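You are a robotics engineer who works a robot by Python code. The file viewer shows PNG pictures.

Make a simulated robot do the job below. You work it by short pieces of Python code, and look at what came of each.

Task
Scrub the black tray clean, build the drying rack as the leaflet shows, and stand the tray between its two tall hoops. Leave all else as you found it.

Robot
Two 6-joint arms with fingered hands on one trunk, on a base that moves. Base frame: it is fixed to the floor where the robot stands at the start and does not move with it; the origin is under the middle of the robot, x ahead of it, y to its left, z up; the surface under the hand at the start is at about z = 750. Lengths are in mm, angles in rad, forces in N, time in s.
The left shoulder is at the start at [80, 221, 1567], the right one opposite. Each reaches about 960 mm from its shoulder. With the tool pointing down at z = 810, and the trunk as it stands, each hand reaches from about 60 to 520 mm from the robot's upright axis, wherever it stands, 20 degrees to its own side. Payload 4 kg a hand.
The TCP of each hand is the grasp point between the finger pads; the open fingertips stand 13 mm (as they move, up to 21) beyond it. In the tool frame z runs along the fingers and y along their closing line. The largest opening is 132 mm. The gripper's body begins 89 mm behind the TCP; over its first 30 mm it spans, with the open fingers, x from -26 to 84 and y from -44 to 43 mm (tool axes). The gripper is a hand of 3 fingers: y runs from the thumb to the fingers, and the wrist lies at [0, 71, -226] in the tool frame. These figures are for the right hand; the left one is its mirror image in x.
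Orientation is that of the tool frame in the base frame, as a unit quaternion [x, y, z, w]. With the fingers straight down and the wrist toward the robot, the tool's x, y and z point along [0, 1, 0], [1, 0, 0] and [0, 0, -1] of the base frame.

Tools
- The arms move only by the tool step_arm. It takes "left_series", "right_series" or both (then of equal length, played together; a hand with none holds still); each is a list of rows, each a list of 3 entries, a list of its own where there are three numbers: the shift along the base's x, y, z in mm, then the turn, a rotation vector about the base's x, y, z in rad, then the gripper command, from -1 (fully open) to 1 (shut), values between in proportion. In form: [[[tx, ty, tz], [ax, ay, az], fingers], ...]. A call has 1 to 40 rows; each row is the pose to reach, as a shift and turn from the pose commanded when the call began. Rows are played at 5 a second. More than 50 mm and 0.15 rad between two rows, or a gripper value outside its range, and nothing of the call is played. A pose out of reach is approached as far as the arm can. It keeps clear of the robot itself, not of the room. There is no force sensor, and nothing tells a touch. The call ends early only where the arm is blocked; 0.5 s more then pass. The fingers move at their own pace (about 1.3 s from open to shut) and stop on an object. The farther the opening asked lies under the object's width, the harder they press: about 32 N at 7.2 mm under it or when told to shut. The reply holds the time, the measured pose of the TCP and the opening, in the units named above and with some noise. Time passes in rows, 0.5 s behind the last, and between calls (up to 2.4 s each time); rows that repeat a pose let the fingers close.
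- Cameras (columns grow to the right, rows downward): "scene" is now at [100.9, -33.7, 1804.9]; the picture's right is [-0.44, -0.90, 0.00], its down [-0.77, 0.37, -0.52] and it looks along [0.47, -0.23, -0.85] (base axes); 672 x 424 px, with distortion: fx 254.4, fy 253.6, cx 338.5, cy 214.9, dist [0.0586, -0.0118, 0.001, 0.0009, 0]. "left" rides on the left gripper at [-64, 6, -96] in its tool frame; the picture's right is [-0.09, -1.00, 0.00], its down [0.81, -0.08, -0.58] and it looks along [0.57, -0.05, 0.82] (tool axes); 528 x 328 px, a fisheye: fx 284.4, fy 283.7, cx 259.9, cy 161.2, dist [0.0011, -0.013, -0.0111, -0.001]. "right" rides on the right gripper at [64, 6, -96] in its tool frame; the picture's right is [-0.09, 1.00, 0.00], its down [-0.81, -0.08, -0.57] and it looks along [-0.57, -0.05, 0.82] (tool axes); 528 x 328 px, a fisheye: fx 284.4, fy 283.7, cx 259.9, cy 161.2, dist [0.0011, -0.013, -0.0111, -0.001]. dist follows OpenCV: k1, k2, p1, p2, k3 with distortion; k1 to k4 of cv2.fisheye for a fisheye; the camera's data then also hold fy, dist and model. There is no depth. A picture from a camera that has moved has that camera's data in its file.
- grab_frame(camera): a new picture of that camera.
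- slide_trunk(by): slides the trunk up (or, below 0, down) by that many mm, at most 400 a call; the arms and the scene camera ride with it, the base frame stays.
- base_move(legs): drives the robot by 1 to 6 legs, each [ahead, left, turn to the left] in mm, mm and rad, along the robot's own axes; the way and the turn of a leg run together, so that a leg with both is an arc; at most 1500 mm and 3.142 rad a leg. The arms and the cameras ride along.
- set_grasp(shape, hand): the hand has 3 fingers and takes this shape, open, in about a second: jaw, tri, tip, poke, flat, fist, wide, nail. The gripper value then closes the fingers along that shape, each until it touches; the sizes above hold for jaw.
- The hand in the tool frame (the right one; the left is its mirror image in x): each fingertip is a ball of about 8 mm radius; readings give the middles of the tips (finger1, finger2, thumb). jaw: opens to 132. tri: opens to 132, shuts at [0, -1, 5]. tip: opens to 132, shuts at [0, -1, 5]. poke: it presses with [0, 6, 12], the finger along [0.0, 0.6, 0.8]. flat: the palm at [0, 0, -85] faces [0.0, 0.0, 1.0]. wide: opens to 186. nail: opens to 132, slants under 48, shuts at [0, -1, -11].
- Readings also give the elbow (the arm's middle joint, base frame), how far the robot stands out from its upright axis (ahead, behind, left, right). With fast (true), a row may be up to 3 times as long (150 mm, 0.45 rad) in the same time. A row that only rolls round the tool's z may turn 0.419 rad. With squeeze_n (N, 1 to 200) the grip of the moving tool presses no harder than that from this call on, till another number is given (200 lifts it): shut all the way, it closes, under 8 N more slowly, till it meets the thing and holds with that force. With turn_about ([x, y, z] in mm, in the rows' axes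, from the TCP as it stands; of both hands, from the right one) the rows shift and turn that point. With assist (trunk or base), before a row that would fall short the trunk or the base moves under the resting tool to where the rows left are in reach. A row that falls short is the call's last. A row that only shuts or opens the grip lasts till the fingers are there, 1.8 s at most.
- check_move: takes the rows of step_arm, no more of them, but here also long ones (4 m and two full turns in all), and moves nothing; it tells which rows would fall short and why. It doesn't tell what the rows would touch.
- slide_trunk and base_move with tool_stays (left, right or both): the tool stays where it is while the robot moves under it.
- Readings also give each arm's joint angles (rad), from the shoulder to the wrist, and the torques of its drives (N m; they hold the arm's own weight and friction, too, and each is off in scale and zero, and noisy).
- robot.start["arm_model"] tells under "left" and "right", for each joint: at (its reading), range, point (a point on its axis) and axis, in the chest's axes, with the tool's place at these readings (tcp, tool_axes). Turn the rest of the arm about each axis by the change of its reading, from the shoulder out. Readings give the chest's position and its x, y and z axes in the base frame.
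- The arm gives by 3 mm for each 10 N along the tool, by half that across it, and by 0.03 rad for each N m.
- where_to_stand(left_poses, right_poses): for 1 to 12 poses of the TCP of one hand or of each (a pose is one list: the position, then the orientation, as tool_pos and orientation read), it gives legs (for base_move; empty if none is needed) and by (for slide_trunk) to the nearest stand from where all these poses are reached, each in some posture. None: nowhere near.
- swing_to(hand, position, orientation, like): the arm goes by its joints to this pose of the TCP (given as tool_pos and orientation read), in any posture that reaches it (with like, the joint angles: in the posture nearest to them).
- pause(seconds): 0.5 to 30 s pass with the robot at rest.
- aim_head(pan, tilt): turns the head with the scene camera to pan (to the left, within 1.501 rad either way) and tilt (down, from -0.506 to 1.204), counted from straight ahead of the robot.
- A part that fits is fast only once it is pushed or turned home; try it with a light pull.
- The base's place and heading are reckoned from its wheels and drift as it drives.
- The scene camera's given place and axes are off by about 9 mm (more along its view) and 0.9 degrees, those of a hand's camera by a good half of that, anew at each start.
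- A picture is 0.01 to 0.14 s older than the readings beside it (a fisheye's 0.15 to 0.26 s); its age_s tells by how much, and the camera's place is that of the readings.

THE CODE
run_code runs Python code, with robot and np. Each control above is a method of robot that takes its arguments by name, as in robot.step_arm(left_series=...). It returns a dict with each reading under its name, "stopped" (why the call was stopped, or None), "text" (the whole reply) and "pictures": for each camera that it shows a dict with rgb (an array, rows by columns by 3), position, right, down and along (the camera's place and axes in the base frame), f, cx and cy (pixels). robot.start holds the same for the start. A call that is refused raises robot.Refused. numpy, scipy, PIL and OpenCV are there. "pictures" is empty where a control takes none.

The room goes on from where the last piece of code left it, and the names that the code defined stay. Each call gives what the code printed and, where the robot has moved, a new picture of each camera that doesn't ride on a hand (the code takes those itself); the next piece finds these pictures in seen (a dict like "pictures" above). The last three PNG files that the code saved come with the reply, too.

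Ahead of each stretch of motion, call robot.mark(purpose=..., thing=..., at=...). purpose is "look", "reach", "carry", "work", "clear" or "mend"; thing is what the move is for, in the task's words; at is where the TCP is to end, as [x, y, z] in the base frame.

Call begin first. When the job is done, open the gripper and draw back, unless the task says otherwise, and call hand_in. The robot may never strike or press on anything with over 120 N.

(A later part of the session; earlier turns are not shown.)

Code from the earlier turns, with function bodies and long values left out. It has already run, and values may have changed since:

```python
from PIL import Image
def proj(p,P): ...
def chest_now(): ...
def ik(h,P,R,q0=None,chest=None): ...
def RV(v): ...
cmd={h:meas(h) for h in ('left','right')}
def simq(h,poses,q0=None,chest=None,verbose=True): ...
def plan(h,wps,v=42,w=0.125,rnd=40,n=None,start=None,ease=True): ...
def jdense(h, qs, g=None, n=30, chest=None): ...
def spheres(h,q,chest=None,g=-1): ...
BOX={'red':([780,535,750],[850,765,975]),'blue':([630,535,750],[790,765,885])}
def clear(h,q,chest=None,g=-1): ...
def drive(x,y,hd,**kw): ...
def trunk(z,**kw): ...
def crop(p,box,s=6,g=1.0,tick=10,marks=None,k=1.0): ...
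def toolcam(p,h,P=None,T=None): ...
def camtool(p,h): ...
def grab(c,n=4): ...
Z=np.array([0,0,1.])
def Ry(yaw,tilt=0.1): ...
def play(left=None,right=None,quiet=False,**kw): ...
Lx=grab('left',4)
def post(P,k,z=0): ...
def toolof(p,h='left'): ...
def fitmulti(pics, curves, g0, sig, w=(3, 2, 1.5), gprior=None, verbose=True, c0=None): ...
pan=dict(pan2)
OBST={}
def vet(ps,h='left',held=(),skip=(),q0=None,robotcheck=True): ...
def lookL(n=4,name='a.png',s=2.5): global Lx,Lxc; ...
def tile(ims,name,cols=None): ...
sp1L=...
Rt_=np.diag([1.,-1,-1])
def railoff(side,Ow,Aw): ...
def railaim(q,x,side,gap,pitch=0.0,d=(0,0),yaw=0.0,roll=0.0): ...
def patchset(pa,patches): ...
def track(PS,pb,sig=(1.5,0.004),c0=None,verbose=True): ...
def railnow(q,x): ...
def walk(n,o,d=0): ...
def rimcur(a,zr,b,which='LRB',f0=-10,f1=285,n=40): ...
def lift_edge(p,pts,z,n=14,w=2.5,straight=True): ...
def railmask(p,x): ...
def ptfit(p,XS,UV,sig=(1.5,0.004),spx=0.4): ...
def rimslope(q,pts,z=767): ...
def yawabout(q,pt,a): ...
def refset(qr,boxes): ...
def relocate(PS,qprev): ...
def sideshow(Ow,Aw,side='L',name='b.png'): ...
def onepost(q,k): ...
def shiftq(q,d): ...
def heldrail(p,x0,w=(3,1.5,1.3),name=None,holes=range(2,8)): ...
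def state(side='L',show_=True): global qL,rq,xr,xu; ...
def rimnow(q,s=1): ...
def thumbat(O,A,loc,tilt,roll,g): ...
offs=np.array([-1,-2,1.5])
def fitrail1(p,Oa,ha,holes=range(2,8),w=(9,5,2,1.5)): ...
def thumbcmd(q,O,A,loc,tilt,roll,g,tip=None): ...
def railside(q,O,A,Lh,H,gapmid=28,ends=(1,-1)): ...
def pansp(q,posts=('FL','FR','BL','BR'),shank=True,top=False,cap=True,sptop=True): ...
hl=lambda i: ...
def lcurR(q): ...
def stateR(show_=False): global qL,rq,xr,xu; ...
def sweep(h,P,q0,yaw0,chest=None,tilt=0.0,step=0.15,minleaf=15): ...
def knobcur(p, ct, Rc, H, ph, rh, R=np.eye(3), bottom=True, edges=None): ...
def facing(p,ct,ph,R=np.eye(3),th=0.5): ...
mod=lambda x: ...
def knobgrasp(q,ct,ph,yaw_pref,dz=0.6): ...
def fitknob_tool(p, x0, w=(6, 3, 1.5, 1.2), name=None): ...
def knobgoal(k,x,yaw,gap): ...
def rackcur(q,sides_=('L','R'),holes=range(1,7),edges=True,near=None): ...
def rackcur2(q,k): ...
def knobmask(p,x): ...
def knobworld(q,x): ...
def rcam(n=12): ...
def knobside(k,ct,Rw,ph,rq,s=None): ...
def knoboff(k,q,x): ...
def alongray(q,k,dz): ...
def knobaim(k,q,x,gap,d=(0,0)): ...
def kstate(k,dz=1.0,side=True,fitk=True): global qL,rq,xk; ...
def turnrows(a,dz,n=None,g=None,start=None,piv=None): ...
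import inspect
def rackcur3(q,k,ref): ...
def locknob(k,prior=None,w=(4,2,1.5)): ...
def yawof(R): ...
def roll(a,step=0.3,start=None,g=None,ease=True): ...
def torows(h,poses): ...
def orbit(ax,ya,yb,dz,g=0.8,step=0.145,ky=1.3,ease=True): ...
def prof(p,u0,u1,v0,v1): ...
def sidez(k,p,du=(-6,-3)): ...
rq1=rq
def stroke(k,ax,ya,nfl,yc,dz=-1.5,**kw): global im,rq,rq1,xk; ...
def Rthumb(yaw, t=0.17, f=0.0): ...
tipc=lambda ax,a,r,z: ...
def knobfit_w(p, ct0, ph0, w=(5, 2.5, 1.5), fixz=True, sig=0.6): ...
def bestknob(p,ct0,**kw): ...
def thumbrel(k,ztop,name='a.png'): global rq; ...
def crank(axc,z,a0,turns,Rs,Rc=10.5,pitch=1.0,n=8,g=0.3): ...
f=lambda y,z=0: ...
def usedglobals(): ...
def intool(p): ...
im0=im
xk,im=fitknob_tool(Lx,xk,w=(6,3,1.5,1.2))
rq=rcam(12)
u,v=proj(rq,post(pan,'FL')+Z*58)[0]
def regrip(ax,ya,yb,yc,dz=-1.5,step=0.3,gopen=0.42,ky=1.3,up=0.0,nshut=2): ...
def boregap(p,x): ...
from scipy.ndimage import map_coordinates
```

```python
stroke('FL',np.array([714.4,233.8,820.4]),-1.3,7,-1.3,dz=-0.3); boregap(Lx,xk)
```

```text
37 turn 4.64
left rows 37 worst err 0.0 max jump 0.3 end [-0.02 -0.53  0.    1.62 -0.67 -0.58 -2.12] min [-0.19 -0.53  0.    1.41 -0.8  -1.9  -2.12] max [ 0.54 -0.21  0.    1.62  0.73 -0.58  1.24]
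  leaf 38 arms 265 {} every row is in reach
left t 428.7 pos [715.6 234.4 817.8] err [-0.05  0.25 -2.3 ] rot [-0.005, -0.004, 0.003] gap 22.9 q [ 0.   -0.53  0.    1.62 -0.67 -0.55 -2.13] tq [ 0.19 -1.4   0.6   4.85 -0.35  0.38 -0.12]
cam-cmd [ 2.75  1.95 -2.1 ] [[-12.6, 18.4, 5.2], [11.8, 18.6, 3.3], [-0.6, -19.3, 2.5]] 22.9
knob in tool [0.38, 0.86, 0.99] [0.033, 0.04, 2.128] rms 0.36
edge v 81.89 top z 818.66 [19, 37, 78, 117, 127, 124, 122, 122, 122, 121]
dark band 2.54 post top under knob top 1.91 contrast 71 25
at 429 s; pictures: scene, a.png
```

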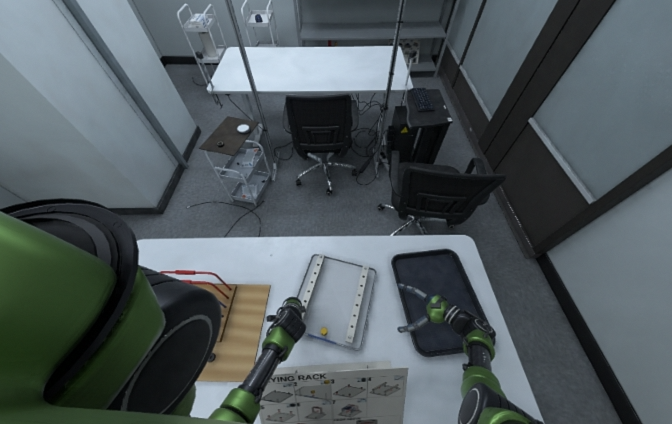

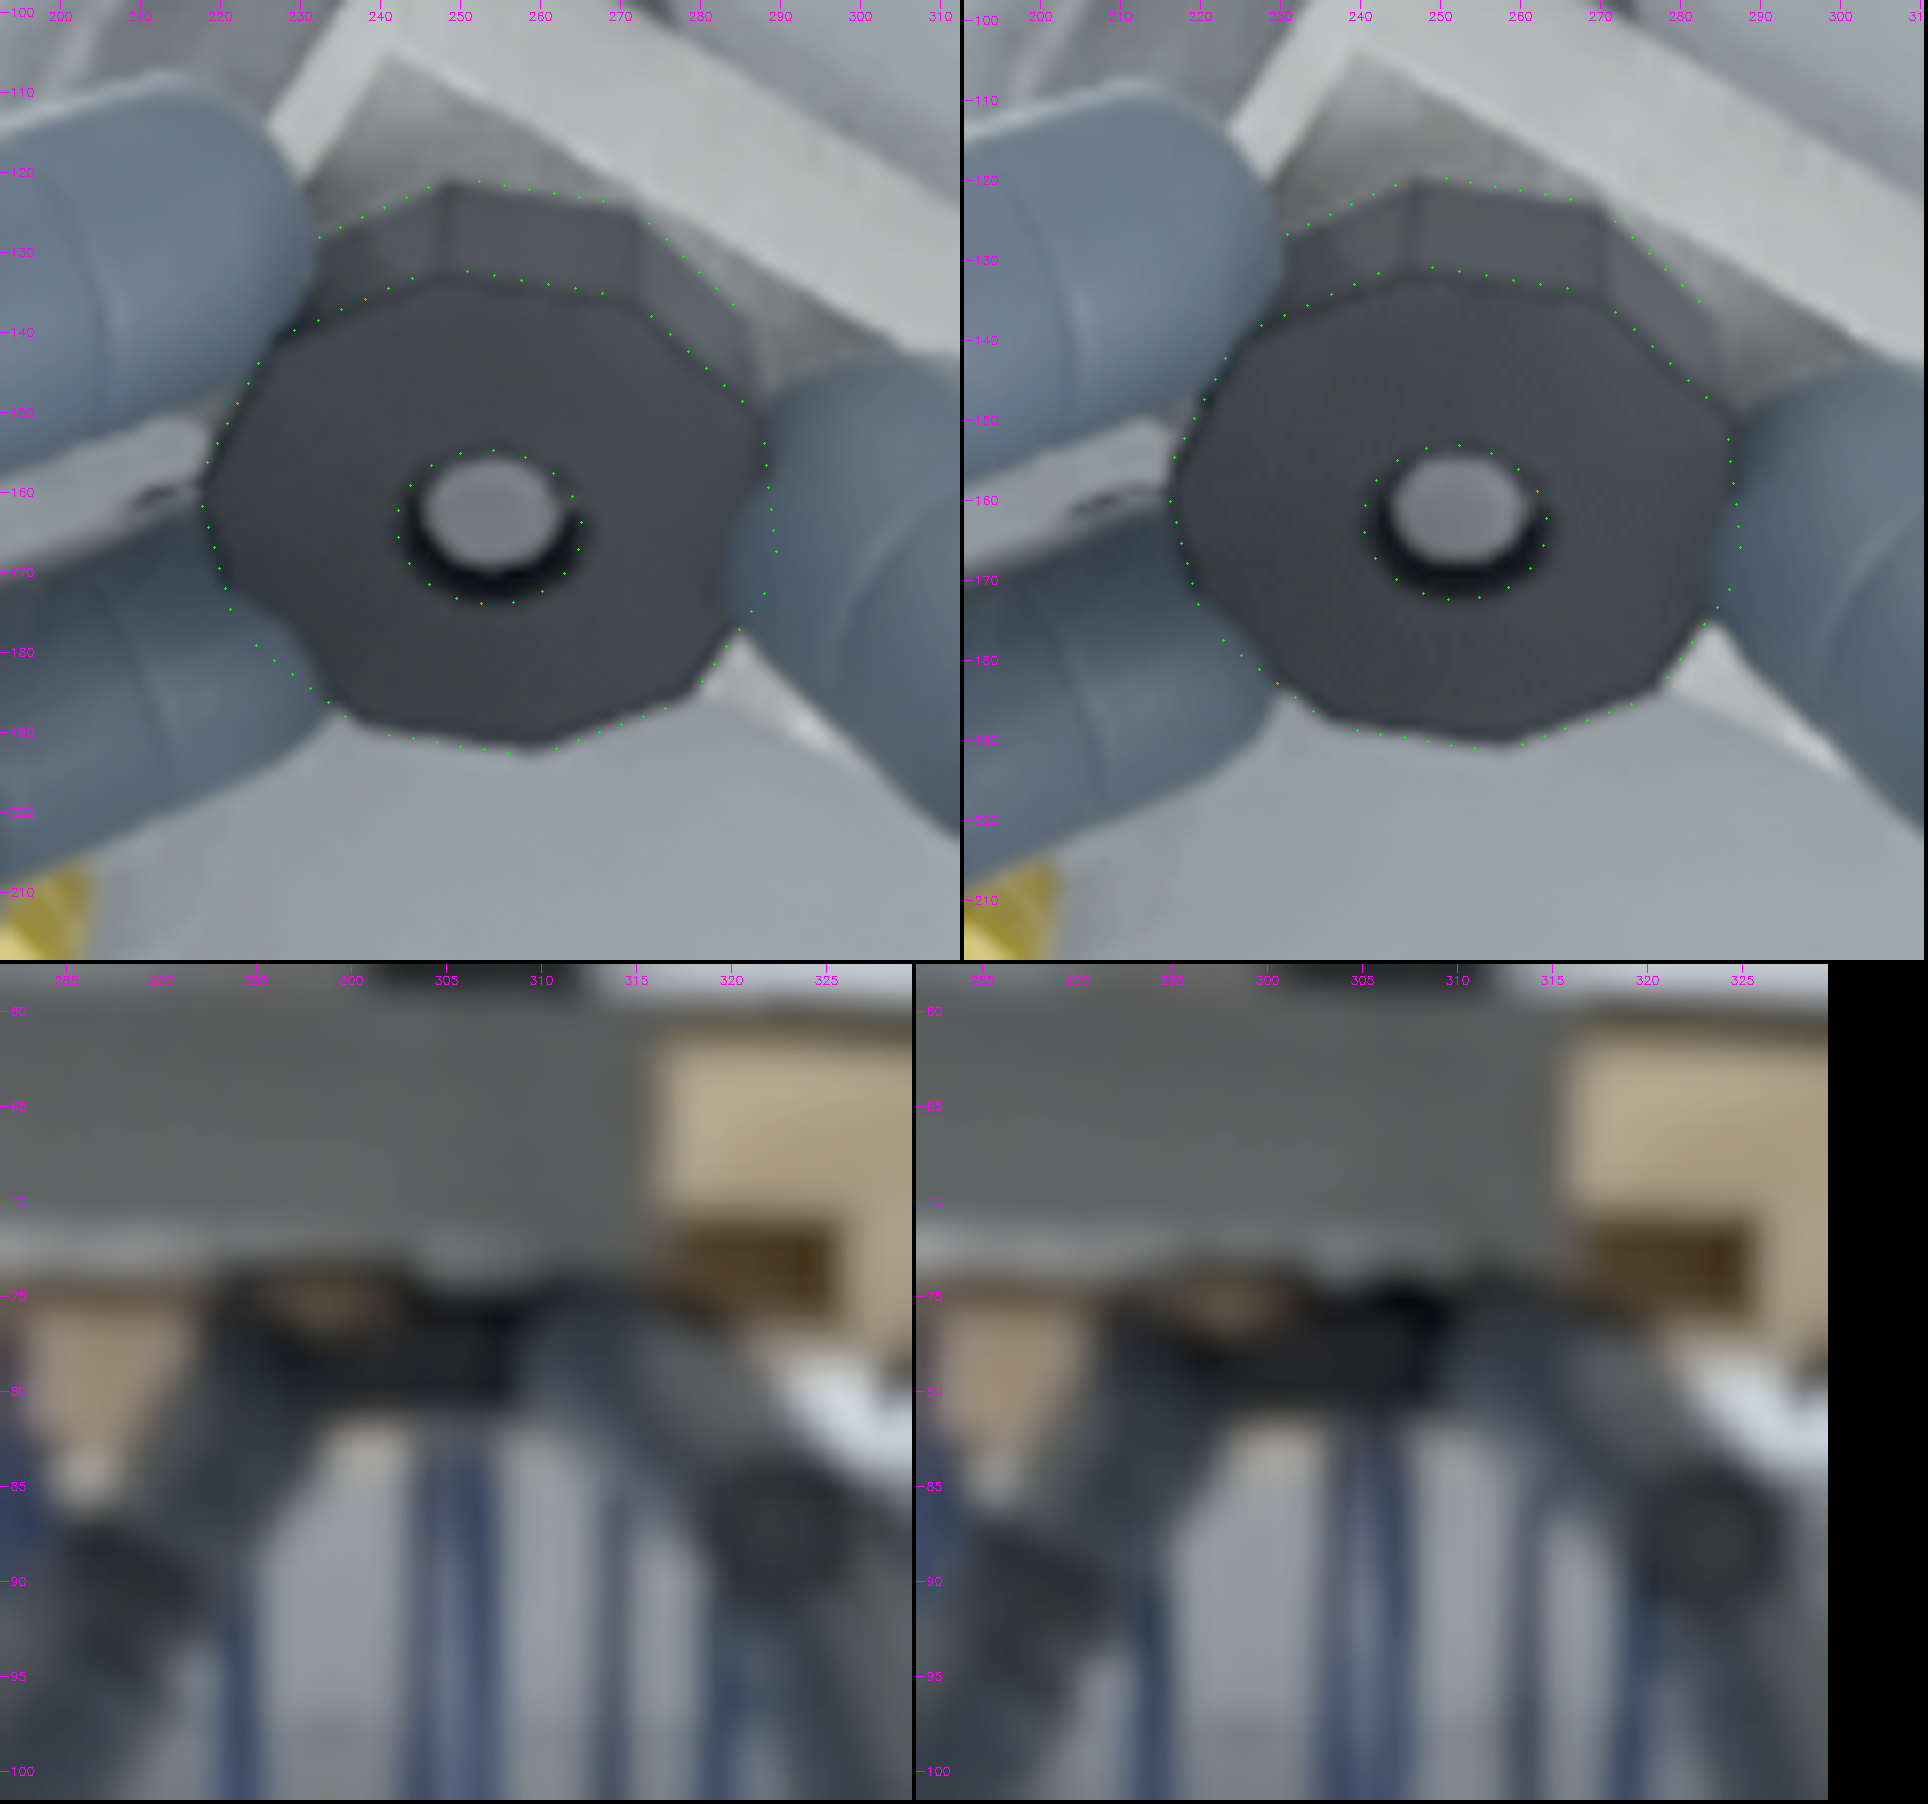

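```python
def railyaw(k,p,x):
    # knob phase relative to the rack and the rack's heading, from one left-hand picture
    pc=toolcam(p,'left',*camtool(p,'left')); g_,cc,v=fitmulti([(pc,knobmask(p,x))],lambda g,i,q:rackcur3(q,k,pc['position']),[],(3,0.02),w=(6,3,2,1.5),verbose=False); q=v[0][0]
    ct,Rw=knobworld(q,x); phw=np.arctan2(Rw[1,0],Rw[0,0])+x[5]; dy=yawof(toolof(pc)[1])-yawof(toolof(q)[1])
    print('knob phase on rack',round(phw%(np.pi/5),3),'rack turned',round(dy,4),'shift',np.round(toolof(pc)[0]-toolof(q)[0],1)); return q,v[0][1]
q_,mk=railyaw('FL',Lx,xk); Lb=Lx
P0,R0=cmd['left']; ps=[(P0,R0,0.95)]+[(P0,RV(-Z*a)@R0,0.95) for a in (0.07,0.14)]
if vet(ps,skip=('postFL','railL')):
    robot.mark(purpose='work',thing='knob',at=P0.tolist()); play(left=ps,squeeze_n=22); lookL(8,name=None); xk,im=fitknob_tool(Lx,xk,w=(6,3,1.5,1.2)); q_,mk=railyaw('FL',Lx,xk); boregap(Lx,xk)
    tile([crop(Lb,(130,20,400,300),3.5,.85,20),crop(Lx,(130,20,400,300),3.5,.85,20,marks=mk)],'a.png',2)
```

```text
knob phase on rack 0.206 rack turned -0.0022 shift [2.  1.  0.7]
left rows 3 worst err 0.0 max jump 0.17 end [ 0.05 -0.54  0.    1.62 -0.5  -0.47 -2.42] min [-0.02 -0.54  0.    1.62 -0.67 -0.58 -2.42] max [ 0.05 -0.53  0.    1.62 -0.5  -0.47 -2.12]
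  leaf 37 arms 305 {} every row is in reach
left t 429.9 pos [715.5 234.2 817.6] err [-0.15  0.05 -2.5 ] rot [-0.004, -0.002, 0.006] gap 21.8 q [ 0.08 -0.54  0.    1.62 -0.47 -0.45 -2.46] tq [ 0.64 -2.17  0.62  4.69 -0.85  0.2  -0.41]
cam-cmd [ 1.98  1.96 -2.67] [[-11.9, 17.3, 4.8], [12.1, 15.9, 3.5], [-0.1, -17.7, 2.6]] 21.8
knob in tool [0.59, 0.65, 0.71] [-0.003, 0.027, 2.234] rms 0.34
knob phase on rack 0.176 rack turned -0.0034 shift [1.5 1.  0.3]
dark band 2.46 post top under knob top 1.74 contrast 75 25
at 430 s; pictures: scene, a.png
```

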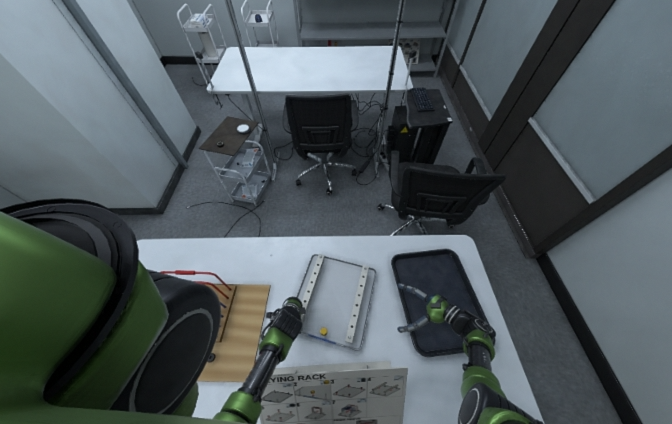

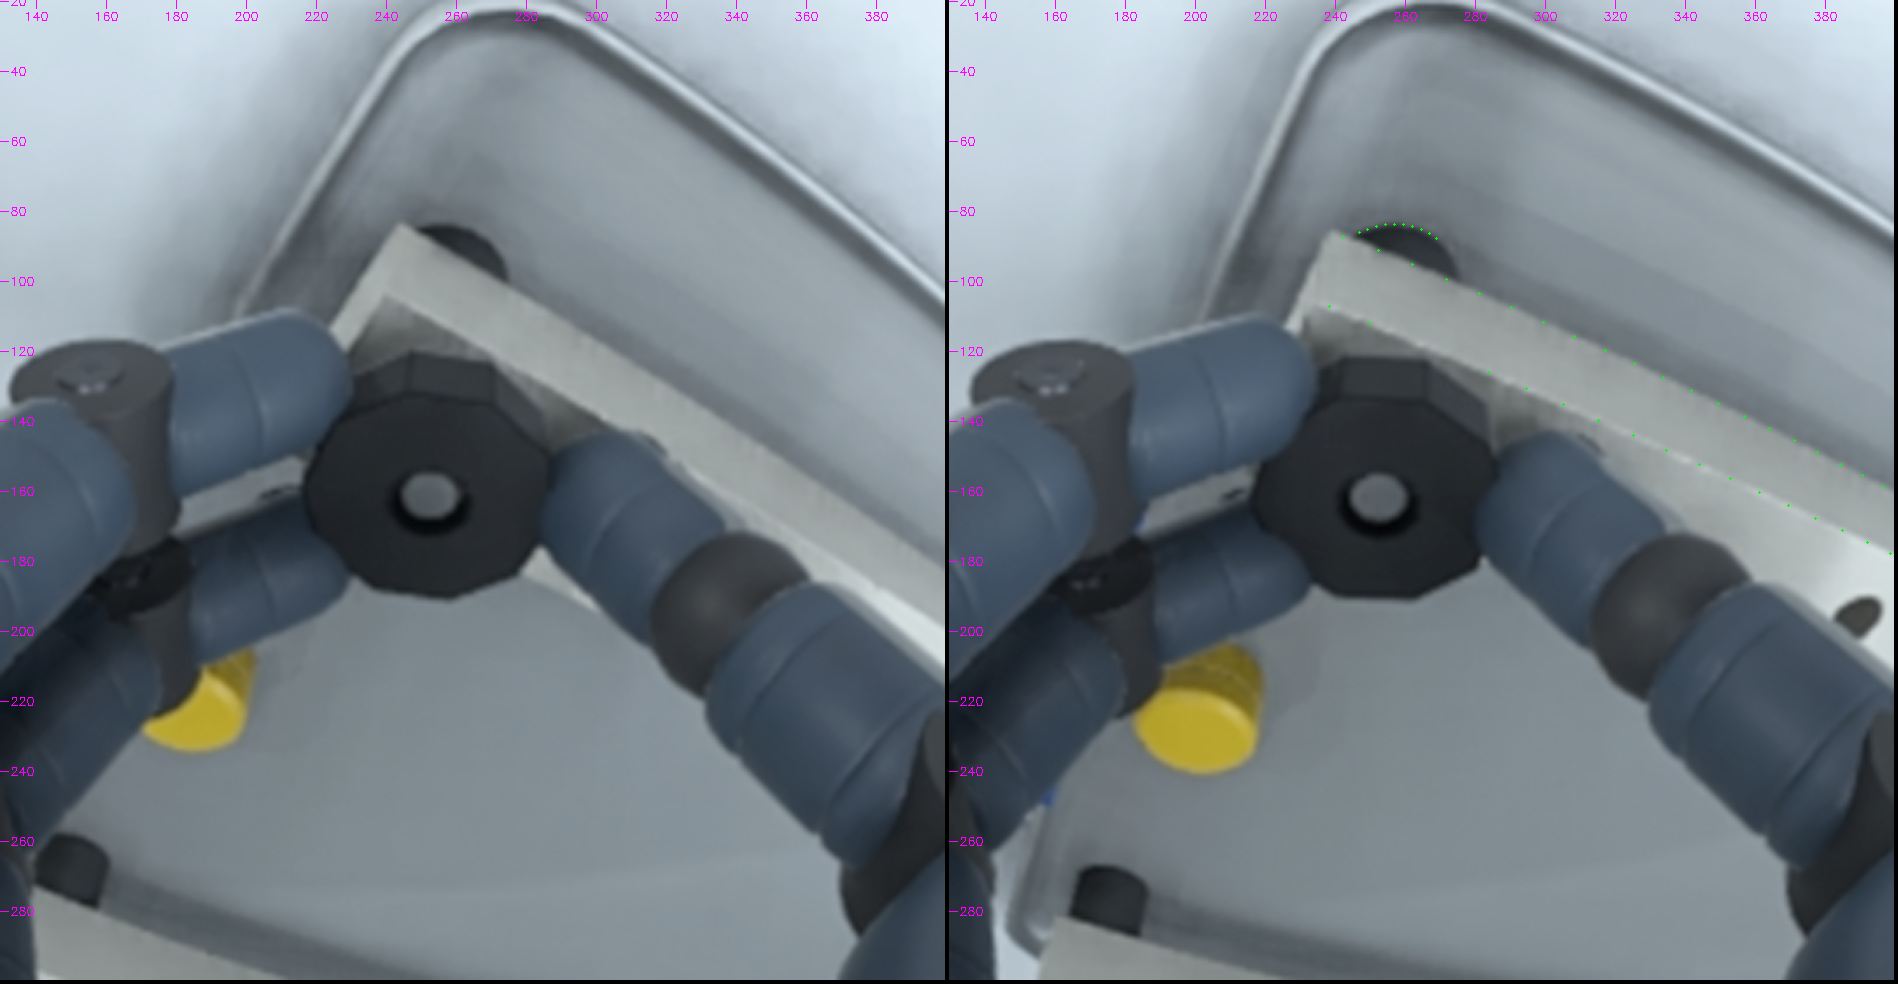

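```python
ya=-1.44; yb=ya+(xk[5]-1.885)+np.pi/5*0; yb=-1.3+0.243-0.03; print(yb)
ax=np.array([714.4,233.8,820.2]); ps=regrip(ax,ya,yb,yb-0.33,dz=0,step=0.14,nshut=2); ps=[(p,R,0.95 if g>0.7 else g) for p,R,g in ps]
if vet(ps,skip=('postFL','railL')):
    robot.mark(purpose='work',thing='knob',at=ps[-1][0].tolist()); play(left=ps,squeeze_n=26); Lb=Lx; lookL(8,name=None); xk,im=fitknob_tool(Lx,np.r_[xk[:5],2.1],w=(6,3,1.5,1.2)); q_,mk=railyaw('FL',Lx,xk); boregap(Lx,xk)
    tile([im,crop(Lx,(130,20,400,300),3.5,.85,20,marks=mk)],'a.png',2)
```

```text
-1.087
left rows 11 worst err 0.0 max jump 0.21 end [ 0.03 -0.54  0.    1.62 -0.54 -0.49 -2.35] min [-0.11 -0.54  0.    1.61 -0.77 -0.77 -2.41] max [ 0.04 -0.51  0.    1.63 -0.51 -0.47 -1.81]
  leaf 37 arms 301 {} every row is in reach
left t 434.6 pos [715.4 235.  818.5] err [-0.28  1.   -1.7 ] rot [-0.011, -0.001, 0.008] gap 20.1 q [ 0.07 -0.54  0.    1.62 -0.5  -0.46 -2.4 ] tq [ 1.21 -2.11  0.58  5.06 -1.63 -0.05 -0.62]
cam-cmd [ 2.    0.63 -2.12] [[-11.7, 19.0, 4.2], [12.4, 15.4, 5.1], [-0.2, -17.3, 3.4]] 20.1
knob in tool [-0.68, 1.12, 0.83] [-0.009, 0.022, 2.195] rms 0.35
knob phase on rack 0.159 rack turned -0.0017 shift [0.6 0.7 0.7]
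dark band 2.54 post top under knob top 1.86 contrast 75 23
at 435 s; pictures: scene, a.png
```

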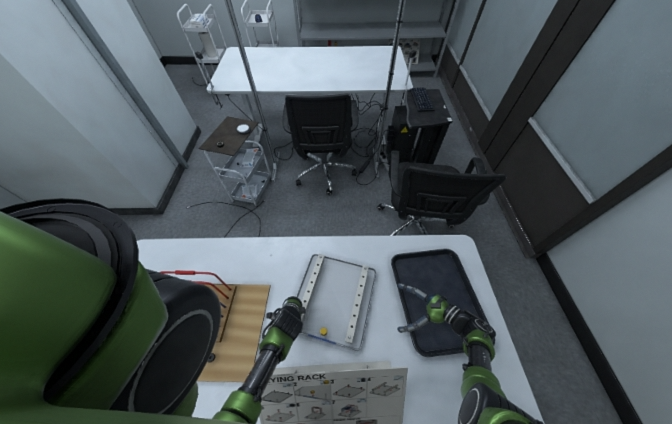

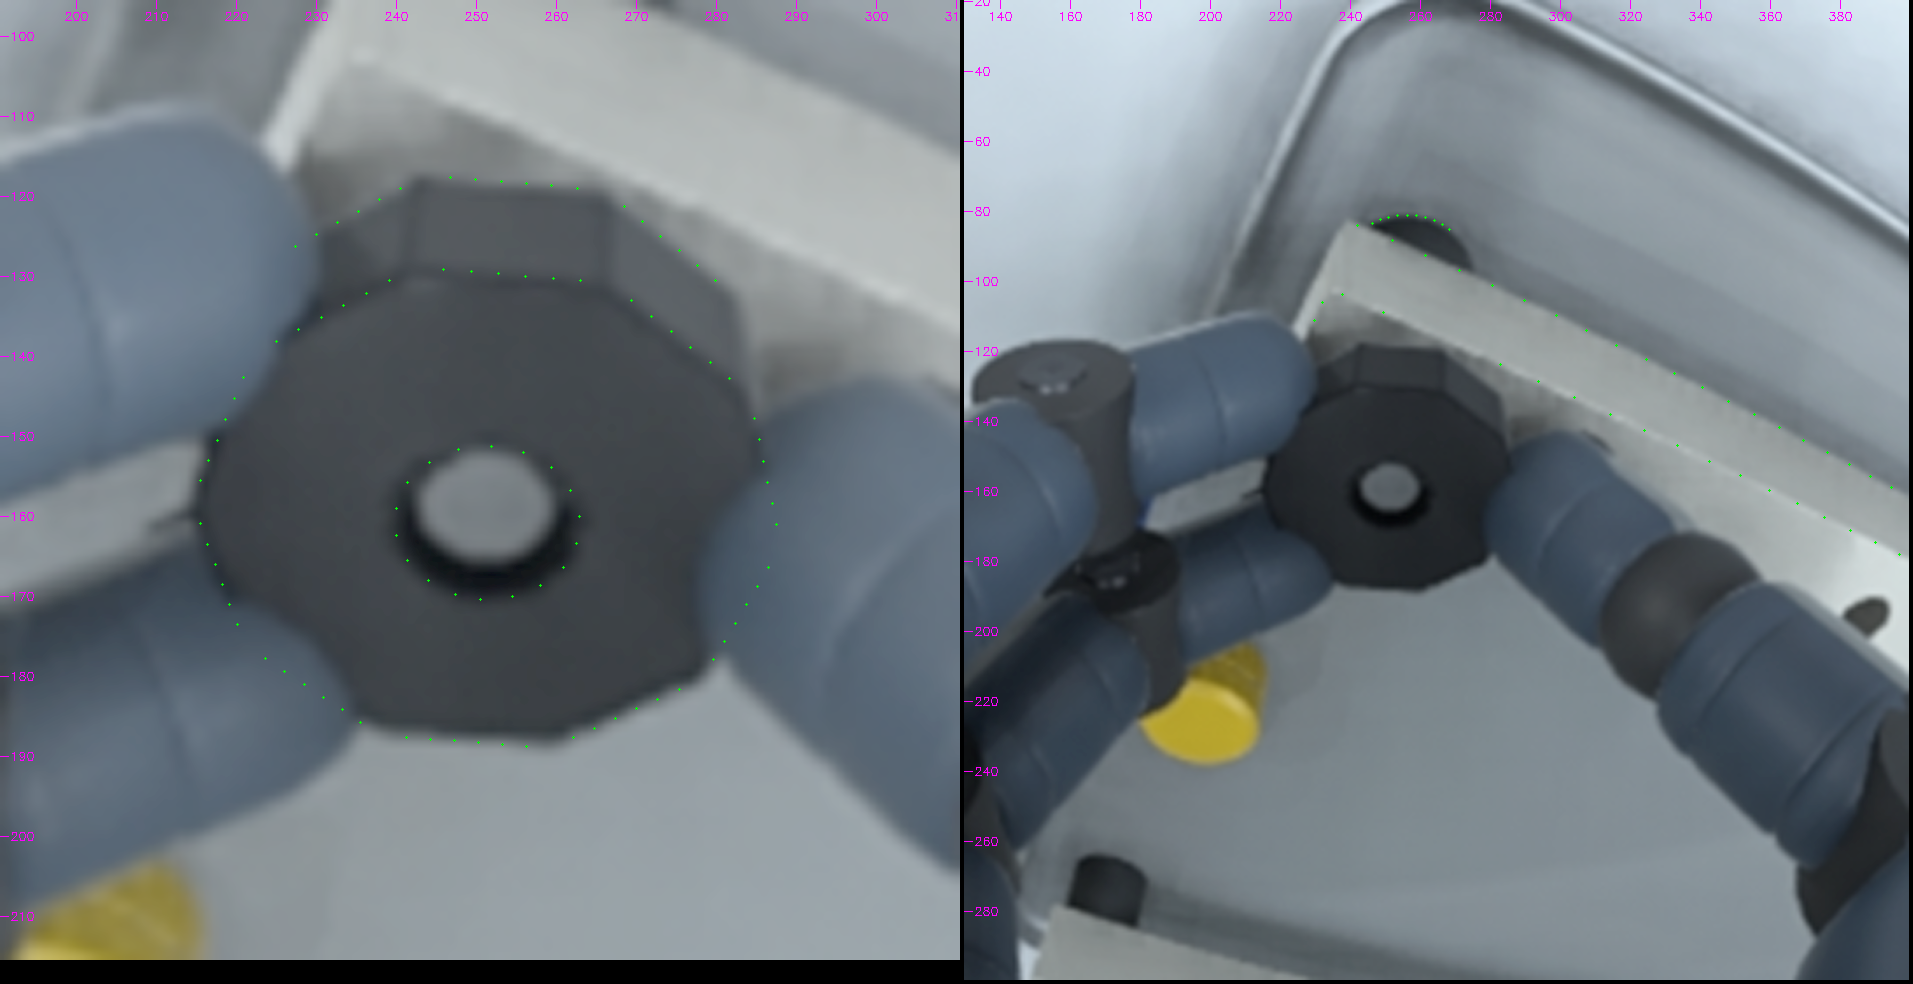

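```python
P0,R0=cmd['left']; Rb=RV(Z*0.12)@R0
robot.mark(purpose='work',thing='knob',at=(P0+Z*4).tolist())
play(left=[(P0+Z*1,Rb,0.95),(P0+Z*4.5,Rb,0.95)]); lookL(6,name=None); xk,im=fitknob_tool(Lx,np.r_[xk[:5],2.1],w=(6,3,1.5,1.2)); boregap(Lx,xk); Image.fromarray(im).save('a.png')
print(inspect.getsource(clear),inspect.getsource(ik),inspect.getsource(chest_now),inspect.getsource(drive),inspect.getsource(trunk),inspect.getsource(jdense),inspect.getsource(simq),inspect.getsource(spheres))
print(BOX,list(OBST))
```

```text
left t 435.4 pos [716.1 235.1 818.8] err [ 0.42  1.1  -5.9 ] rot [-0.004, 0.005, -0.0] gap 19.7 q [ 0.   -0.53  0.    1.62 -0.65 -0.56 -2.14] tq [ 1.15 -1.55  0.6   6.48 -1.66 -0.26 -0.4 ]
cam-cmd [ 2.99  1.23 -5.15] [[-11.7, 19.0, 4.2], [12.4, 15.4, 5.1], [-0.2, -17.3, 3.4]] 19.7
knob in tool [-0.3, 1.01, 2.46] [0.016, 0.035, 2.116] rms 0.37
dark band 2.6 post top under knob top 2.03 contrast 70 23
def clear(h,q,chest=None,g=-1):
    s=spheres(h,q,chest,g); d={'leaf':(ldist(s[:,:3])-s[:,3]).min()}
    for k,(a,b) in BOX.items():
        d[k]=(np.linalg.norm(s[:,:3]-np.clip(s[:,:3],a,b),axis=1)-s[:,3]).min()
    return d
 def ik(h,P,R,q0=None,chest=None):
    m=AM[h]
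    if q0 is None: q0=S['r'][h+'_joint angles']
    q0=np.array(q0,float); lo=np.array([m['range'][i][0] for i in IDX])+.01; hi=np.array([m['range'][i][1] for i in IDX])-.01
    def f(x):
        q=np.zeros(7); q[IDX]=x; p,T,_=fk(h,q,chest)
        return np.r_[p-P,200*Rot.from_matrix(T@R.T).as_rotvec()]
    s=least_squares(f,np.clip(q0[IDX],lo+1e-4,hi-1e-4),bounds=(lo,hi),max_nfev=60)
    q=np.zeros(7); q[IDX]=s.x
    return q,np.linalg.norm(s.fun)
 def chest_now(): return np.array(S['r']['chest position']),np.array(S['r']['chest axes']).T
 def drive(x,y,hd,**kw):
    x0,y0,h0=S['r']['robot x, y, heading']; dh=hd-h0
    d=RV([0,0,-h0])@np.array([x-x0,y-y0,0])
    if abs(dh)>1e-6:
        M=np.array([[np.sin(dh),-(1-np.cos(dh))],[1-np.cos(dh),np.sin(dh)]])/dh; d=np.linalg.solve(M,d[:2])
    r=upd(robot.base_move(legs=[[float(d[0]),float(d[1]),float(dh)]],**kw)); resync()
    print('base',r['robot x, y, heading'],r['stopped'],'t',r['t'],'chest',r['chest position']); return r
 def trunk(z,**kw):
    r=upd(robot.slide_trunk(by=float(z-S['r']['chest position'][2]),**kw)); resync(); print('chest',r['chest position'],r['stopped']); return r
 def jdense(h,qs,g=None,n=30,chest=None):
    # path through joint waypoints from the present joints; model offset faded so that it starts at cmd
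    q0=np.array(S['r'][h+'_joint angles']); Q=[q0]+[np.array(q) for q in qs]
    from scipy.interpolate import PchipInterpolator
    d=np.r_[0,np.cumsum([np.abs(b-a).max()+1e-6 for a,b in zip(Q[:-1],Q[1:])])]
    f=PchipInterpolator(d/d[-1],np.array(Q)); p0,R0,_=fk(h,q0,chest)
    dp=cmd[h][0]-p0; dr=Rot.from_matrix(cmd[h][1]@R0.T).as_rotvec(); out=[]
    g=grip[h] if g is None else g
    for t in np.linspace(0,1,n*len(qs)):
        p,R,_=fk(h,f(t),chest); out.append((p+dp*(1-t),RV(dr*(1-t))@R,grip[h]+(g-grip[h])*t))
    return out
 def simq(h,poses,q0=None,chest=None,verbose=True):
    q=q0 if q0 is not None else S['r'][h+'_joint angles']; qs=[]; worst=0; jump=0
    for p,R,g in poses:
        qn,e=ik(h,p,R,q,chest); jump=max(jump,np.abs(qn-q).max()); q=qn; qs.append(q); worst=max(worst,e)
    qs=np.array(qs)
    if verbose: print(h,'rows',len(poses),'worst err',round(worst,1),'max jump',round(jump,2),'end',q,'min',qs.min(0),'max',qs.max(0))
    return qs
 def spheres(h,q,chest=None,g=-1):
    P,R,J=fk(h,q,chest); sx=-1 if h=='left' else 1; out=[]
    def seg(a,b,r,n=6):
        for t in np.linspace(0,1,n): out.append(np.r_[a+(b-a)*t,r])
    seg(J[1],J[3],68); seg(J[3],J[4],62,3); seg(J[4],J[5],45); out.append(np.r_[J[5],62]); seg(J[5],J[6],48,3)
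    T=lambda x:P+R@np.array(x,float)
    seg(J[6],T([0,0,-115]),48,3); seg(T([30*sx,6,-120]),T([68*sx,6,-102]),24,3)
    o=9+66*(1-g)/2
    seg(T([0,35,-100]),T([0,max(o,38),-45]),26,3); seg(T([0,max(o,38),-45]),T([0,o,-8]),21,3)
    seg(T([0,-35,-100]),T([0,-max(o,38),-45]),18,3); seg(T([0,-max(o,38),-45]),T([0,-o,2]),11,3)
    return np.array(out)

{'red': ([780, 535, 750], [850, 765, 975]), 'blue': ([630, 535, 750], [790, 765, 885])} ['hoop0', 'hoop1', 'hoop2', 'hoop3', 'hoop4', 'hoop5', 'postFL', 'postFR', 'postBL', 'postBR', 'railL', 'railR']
at 435 s; pictures: scene, a.png
```

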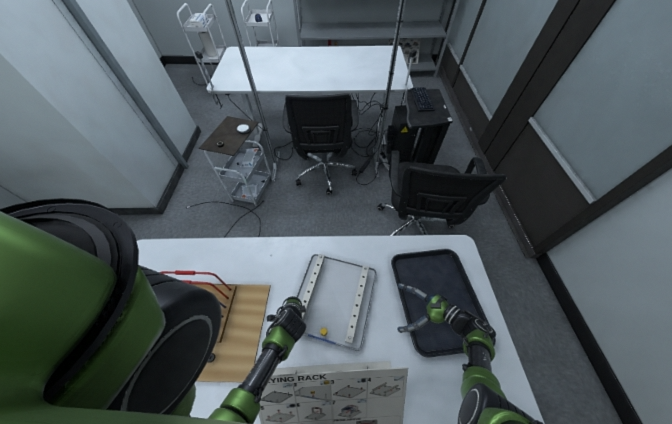

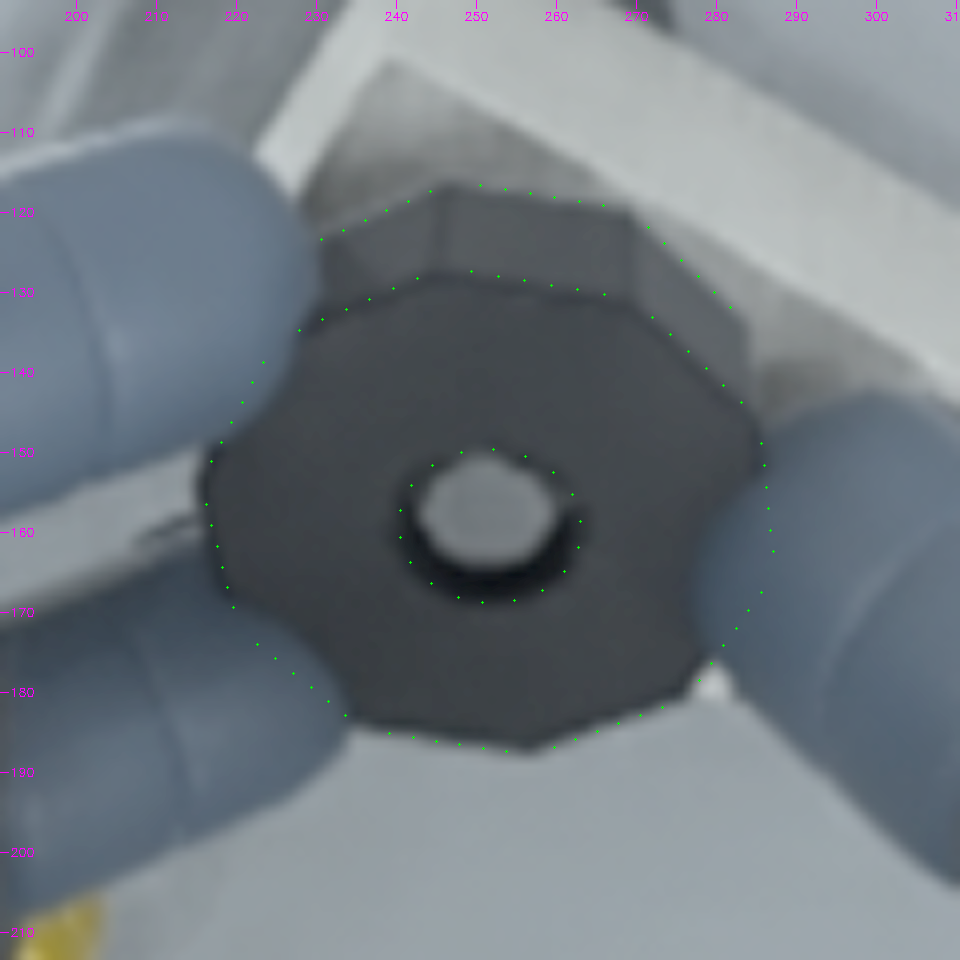

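```python
def chestat(x,y,hd,z): return np.array([x+1.3,y-0.6,z]),RV(Z*hd)
def okq(q,e,chest=None,g=0.35,minleaf=15):
    return e<0.3 and q[3]>0.25 and not (0.28<q[0]<1.4 and q[1]<-0.42) and clear('left',q,chest,g)['leaf']>minleaf
def yawset(P,chest=None,tilt=0.0,q0=(0.2,-0.2,0,1.4,0,-1.9,0),ys=np.arange(-2.1,4.9,0.15)):
    out={}; i0=np.argmin(abs(ys-1.0))
    for rng in (range(i0,len(ys)),range(i0,-1,-1)):
        q=np.array(q0,float)
        for i in rng:
            qn,e=ik('left',P,Ry(ys[i],tilt),q,chest)
            if e<20 and qn[3]>0.1: q=qn
            out[round(ys[i],2)]=(okq(qn,e,chest),qn)
    return out
def spans(o):
    ys=sorted(o); s=[]; a=None
    for i,y in enumerate(ys):
        if o[y][0] and a is None: a=y
        if a is not None and (not o[y][0] or i==len(ys)-1): s.append((float(a),float(ys[i-1] if not o[y][0] else y))); a=None
    return s
KN=[(584,530),(548,572),(527,695)]
for k in KN: print(k,spans(yawset(np.r_[k,773.])))
print('FR',spans(yawset(np.r_[post(pan,'FR')[:2],822.])))
for st in [(388,58,-0.263,1580),(388,58,-0.263,1540),(388,58,-0.263,1510),(388,58,-0.45,1560),(388,58,-0.45,1530),(388,58,-0.6,1560),(388,58,-0.6,1530),(388,0,-0.45,1540),(388,130,-0.45,1540)]:
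    ch=chestat(*st); print(st,{k:spans(yawset(np.r_[post(pan,k)[:2],821.],ch,q0=(0,-0.3,0,0.8,0,-1.2,0))) for k in ('BL','BR')})
```

```text
(584, 530) [(-2.1, -1.95), (-1.2, -1.2), (-0.15, 4.35)]
(548, 572) [(-0.0, 3.6)]
(527, 695) [(0.15, 1.2)]
FR [(-0.3, 3.6)]
(388, 58, -0.263, 1580) {'BL': [], 'BR': []}
(388, 58, -0.263, 1540) {'BL': [], 'BR': []}
(388, 58, -0.263, 1510) {'BL': [(-1.5, 4.35)], 'BR': [(-1.95, -0.3), (2.55, 4.05)]}
(388, 58, -0.45, 1560) {'BL': [(-1.5, 4.5)], 'BR': [(2.55, 4.05)]}
(388, 58, -0.45, 1530) {'BL': [(-1.5, 4.5)], 'BR': [(-1.95, 4.05)]}
(388, 58, -0.6, 1560) {'BL': [(-1.5, 4.5)], 'BR': [(-1.95, 4.05)]}
(388, 58, -0.6, 1530) {'BL': [(-1.5, 4.5)], 'BR': [(-1.95, 4.05)]}
(388, 0, -0.45, 1540) {'BL': [(-1.35, 4.65)], 'BR': [(-1.8, 4.2)]}
(388, 130, -0.45, 1540) {'BL': [(-1.65, 4.35)], 'BR': []}
at 435 s; pictures: none, as the robot has not moved
```

```python
for z in (1500,1485,1470):
    ch=chestat(388.3,58.4,-0.263,z); r_={}
    for k in ('BL','BR'):
        o=yawset(np.r_[post(pan,k)[:2],821.],ch,q0=(0,-0.3,0,0.8,0,-1.2,0)); r_[k]=(spans(o),int(min(clear('left',q,ch,0.35)['leaf'] for ok,q in o.values() if ok)),round(min(q[3] for ok,q in o.values() if ok),2))
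    print(z,r_,[spans(yawset(np.r_[k,773.],ch)) for k in KN],[spans(yawset(np.r_[k,830.],ch)) for k in KN])
    qr,e=ik('right',*cmd['right'],None,ch); print('   right',np.round(qr,2),round(e,1),clear('right',qr,ch))
sc=grab('scene',6); print(proj(sc,np.array([np.r_[k,772.] for k in KN])))
Image.fromarray(crop(sp1L,(0,0,528,328),3,.85,20,marks=proj(sp1L,np.array([np.r_[k,772.] for k in KN])))).save('a.png')
```

```text
1500 {'BL': ([(-1.5, 4.35)], 59, np.float64(0.64)), 'BR': ([(-1.95, -0.0), (2.1, 4.05)], 70, np.float64(0.62))} [[(2.1, 2.7), (3.15, 3.75)], [(1.65, 3.6)], [(0.15, 3.3)]] [[(-0.0, 0.6), (1.8, 1.95), (3.9, 4.05)], [(-0.0, -0.0), (1.5, 2.1)], [(0.15, 2.7)]]
   right [ 0.26 -0.04  0.    1.24 -1.72  1.23 -0.66] 0.0 {'leaf': np.float64(86.48598328682755), 'red': np.float64(659.8580937866946), 'blue': np.float64(655.4289421122674)}
1485 {'BL': ([(-1.5, 4.35)], 43, np.float64(0.75)), 'BR': ([(-1.95, 4.05)], 54, np.float64(0.32))} [[], [(2.1, 2.55), (3.6, 3.6)], [(0.15, 3.3)]] [[(-0.0, -0.0)], [(1.65, 2.1)], [(0.15, 2.4)]]
   right [ 0.26 -0.06  0.    1.31 -1.74  1.24 -0.61] 0.0 {'leaf': np.float64(82.53329543737226), 'red': np.float64(659.8580937866942), 'blue': np.float64(655.428942112267)}
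1470 {'BL': ([(-1.5, 0.9), (1.95, 4.35)], 27, np.float64(0.9)), 'BR': ([(-1.95, 4.05)], 38, np.float64(0.55))} [[], [], [(0.45, 3.3)]] [[], [], [(0.15, 2.25)]]
   right [ 0.26 -0.07  0.    1.37 -1.76  1.25 -0.56] 0.0 {'leaf': np.float64(78.58275795127949), 'red': np.float64(659.8580937866943), 'blue': np.float64(655.4289421122671)}
[[208.   357.86]
 [191.72 369.04]
 [153.29 373.65]]
at 435 s; pictures: a.png
```

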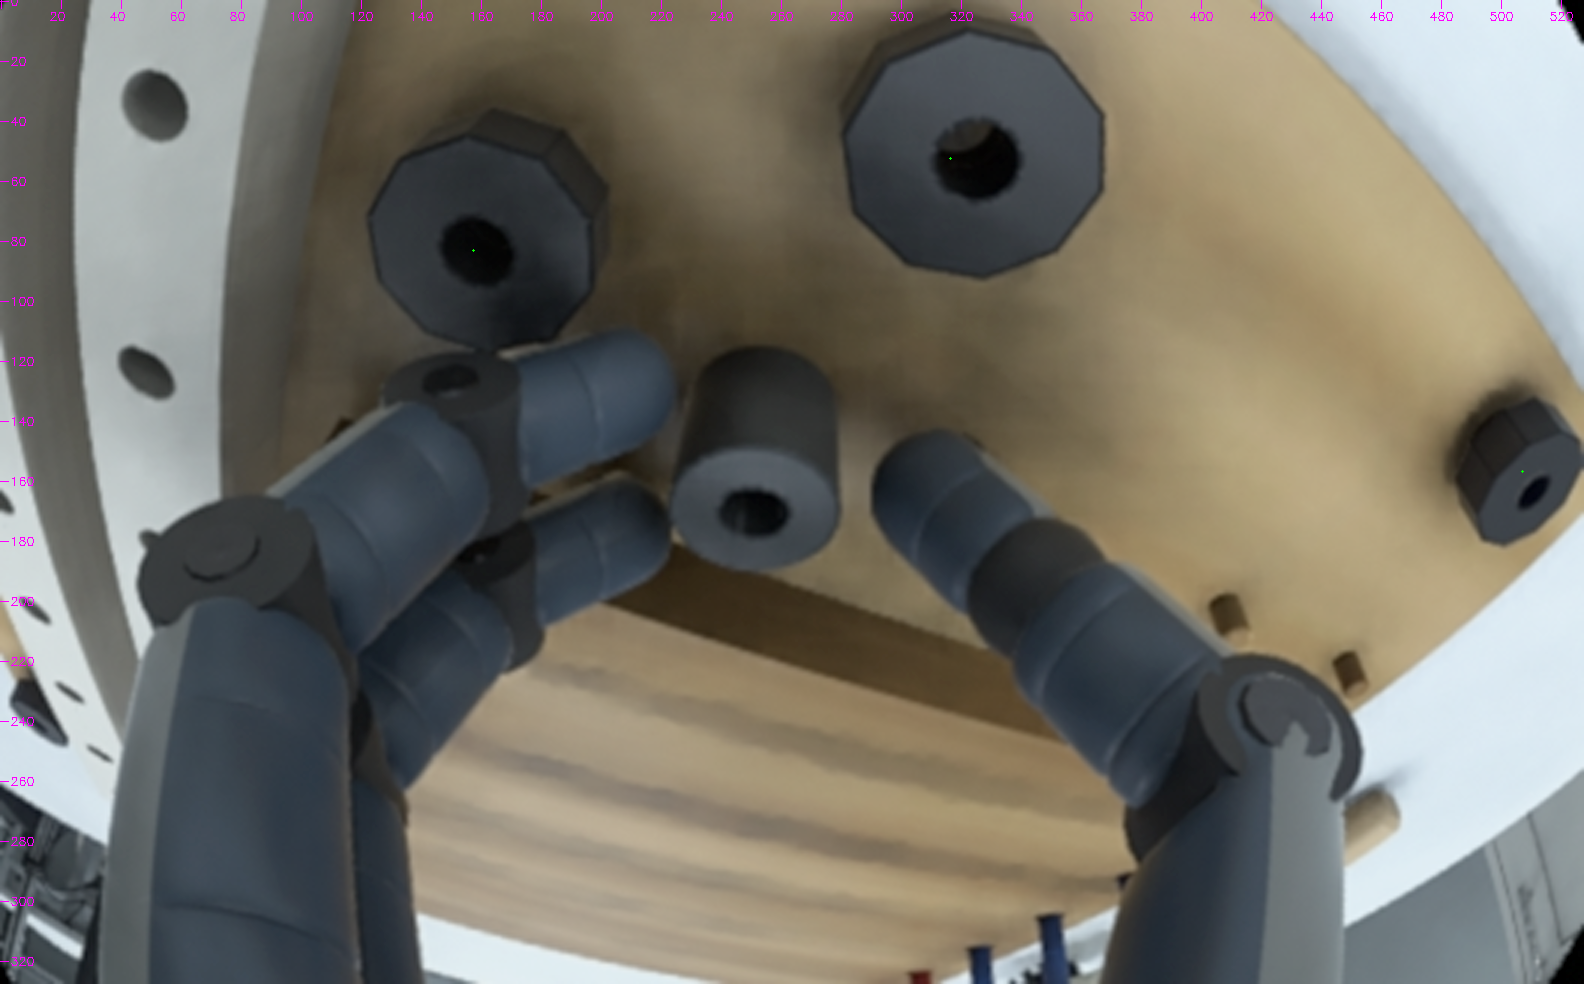

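```python
def knobobst(k,z=818.7):
    c=post(pan,k); return np.array([[c[0]+r*np.cos(a),c[1]+r*np.sin(a),zz] for r,zz in ((11,z-3),(11,z-7)) for a in np.arange(10)*np.pi/5])
OBST['postFL']=knobobst('FL')
P0,R0=cmd['left']; kn=np.r_[KN[0],772.]
ps=[(P0-Z*2,R0,0.35)]+plan('left',[(P0+Z*35,R0,0.35),((765,380,905),Ry(-0.6,0),0.35),((690,515,928),Ry(0.1,0),0.35),(kn+[0,0,125],Ry(0.3,0),0.35),(kn+Z*32+offs,Ry(0.3,0),0.35)],start=(P0-Z*2,R0,0.35))
if vet(ps):
    robot.mark(purpose='reach',thing='knob',at=ps[-1][0].tolist()); play(left=ps); lookL(8)
```

```text
left rows 19 worst err 0.0 max jump 0.14 end [ 1.46 -0.29  0.    1.43 -0.69 -0.68 -2.03] min [-0.02 -0.57  0.    1.43 -0.69 -1.04 -2.33] max [ 1.46 -0.29  0.    1.85 -0.5  -0.59 -2.03]
  leaf 39 arms 247 {'hoop0': (22, 14), 'hoop1': (28, 13), 'hoop2': (33, 12), 'postFL': (6, 0), 'railL': (5, 0)} left hand would fall short: row 5, 6, 7, 8, 9, 10, 11, 12, 13, 14, 15, 16, 17, 18, 19 (row 5: the arm would meet the robot's body; short by 24.0 mm and 0.105 rad; another posture of the arm reaches the last pose; with assist the r
at 435 s; pictures: scene
```

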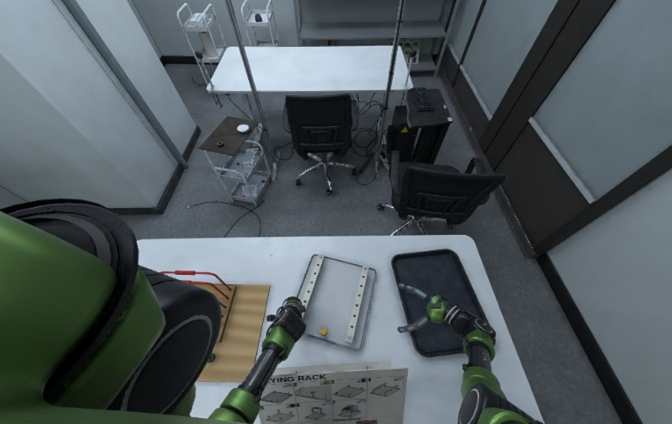

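```python
ps=[(P0-Z*2,R0,0.35)]+plan('left',[(P0+Z*28,Ry(-1.15,0),0.35),((750,300,880),Ry(0.1,0),0.35),((715,400,895),Ry(0.7,0),0.35),((600,480,885),Ry(0.6,0),0.35),(kn+[-2,-8,75],Ry(0.4,0),0.35),(kn+Z*32+offs,Ry(0.4,0),0.35)],start=(P0-Z*2,R0,0.35),w=0.135)
qs=simq('left',ps); print(np.round(qs[:,:2].T,2))
if vet(ps):
    robot.mark(purpose='reach',thing='knob',at=ps[-1][0].tolist()); play(left=ps); lookL(8)
```

```text
left rows 23 worst err 0.0 max jump 0.21 end [ 1.44 -0.28  0.    1.42 -0.73 -0.76 -1.9 ] min [-0.07 -0.55  0.    1.42 -0.74 -1.62 -2.12] max [ 1.44 -0.28  0.    1.78 -0.66 -0.59 -1.25]
[[-0.02 -0.06 -0.07 -0.06 -0.05 -0.03 -0.    0.02  0.06  0.1   0.14  0.2   0.26  0.35  0.45  0.57  0.74  0.9   1.08  1.27  1.4   1.44  1.44]
 [-0.53 -0.55 -0.55 -0.53 -0.52 -0.5  -0.48 -0.46 -0.43 -0.41 -0.39 -0.37 -0.35 -0.35 -0.34 -0.33 -0.35 -0.39 -0.42 -0.41 -0.36 -0.3  -0.28]]
left rows 23 worst err 0.0 max jump 0.21 end [ 1.44 -0.28  0.    1.42 -0.73 -0.76 -1.9 ] min [-0.07 -0.55  0.    1.42 -0.74 -1.62 -2.12] max [ 1.44 -0.28  0.    1.78 -0.66 -0.59 -1.25]
  leaf 39 arms 246 {'hoop0': (32, 22), 'postFL': (6, 0), 'railL': (5, 0)} every row is in reach
left t 440.6 pos [583.3 530.9 803.6] err [ 0.3  2.9 -1.9] rot [0.002, -0.008, 0.001] gap 42.0 q [ 1.46 -0.27  0.    1.41 -0.73 -0.74 -1.91] tq [-0.55  2.79  0.54  4.56 -0.49  0.26 -0.03]
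cam-cmd [ 1.98  3.62 -2.17] [[-12.0, 29.9, 6.2], [12.1, 30.4, 5.7], [-0.7, -30.3, 4.6]] 42.0
at 441 s; pictures: scene, a.png
```

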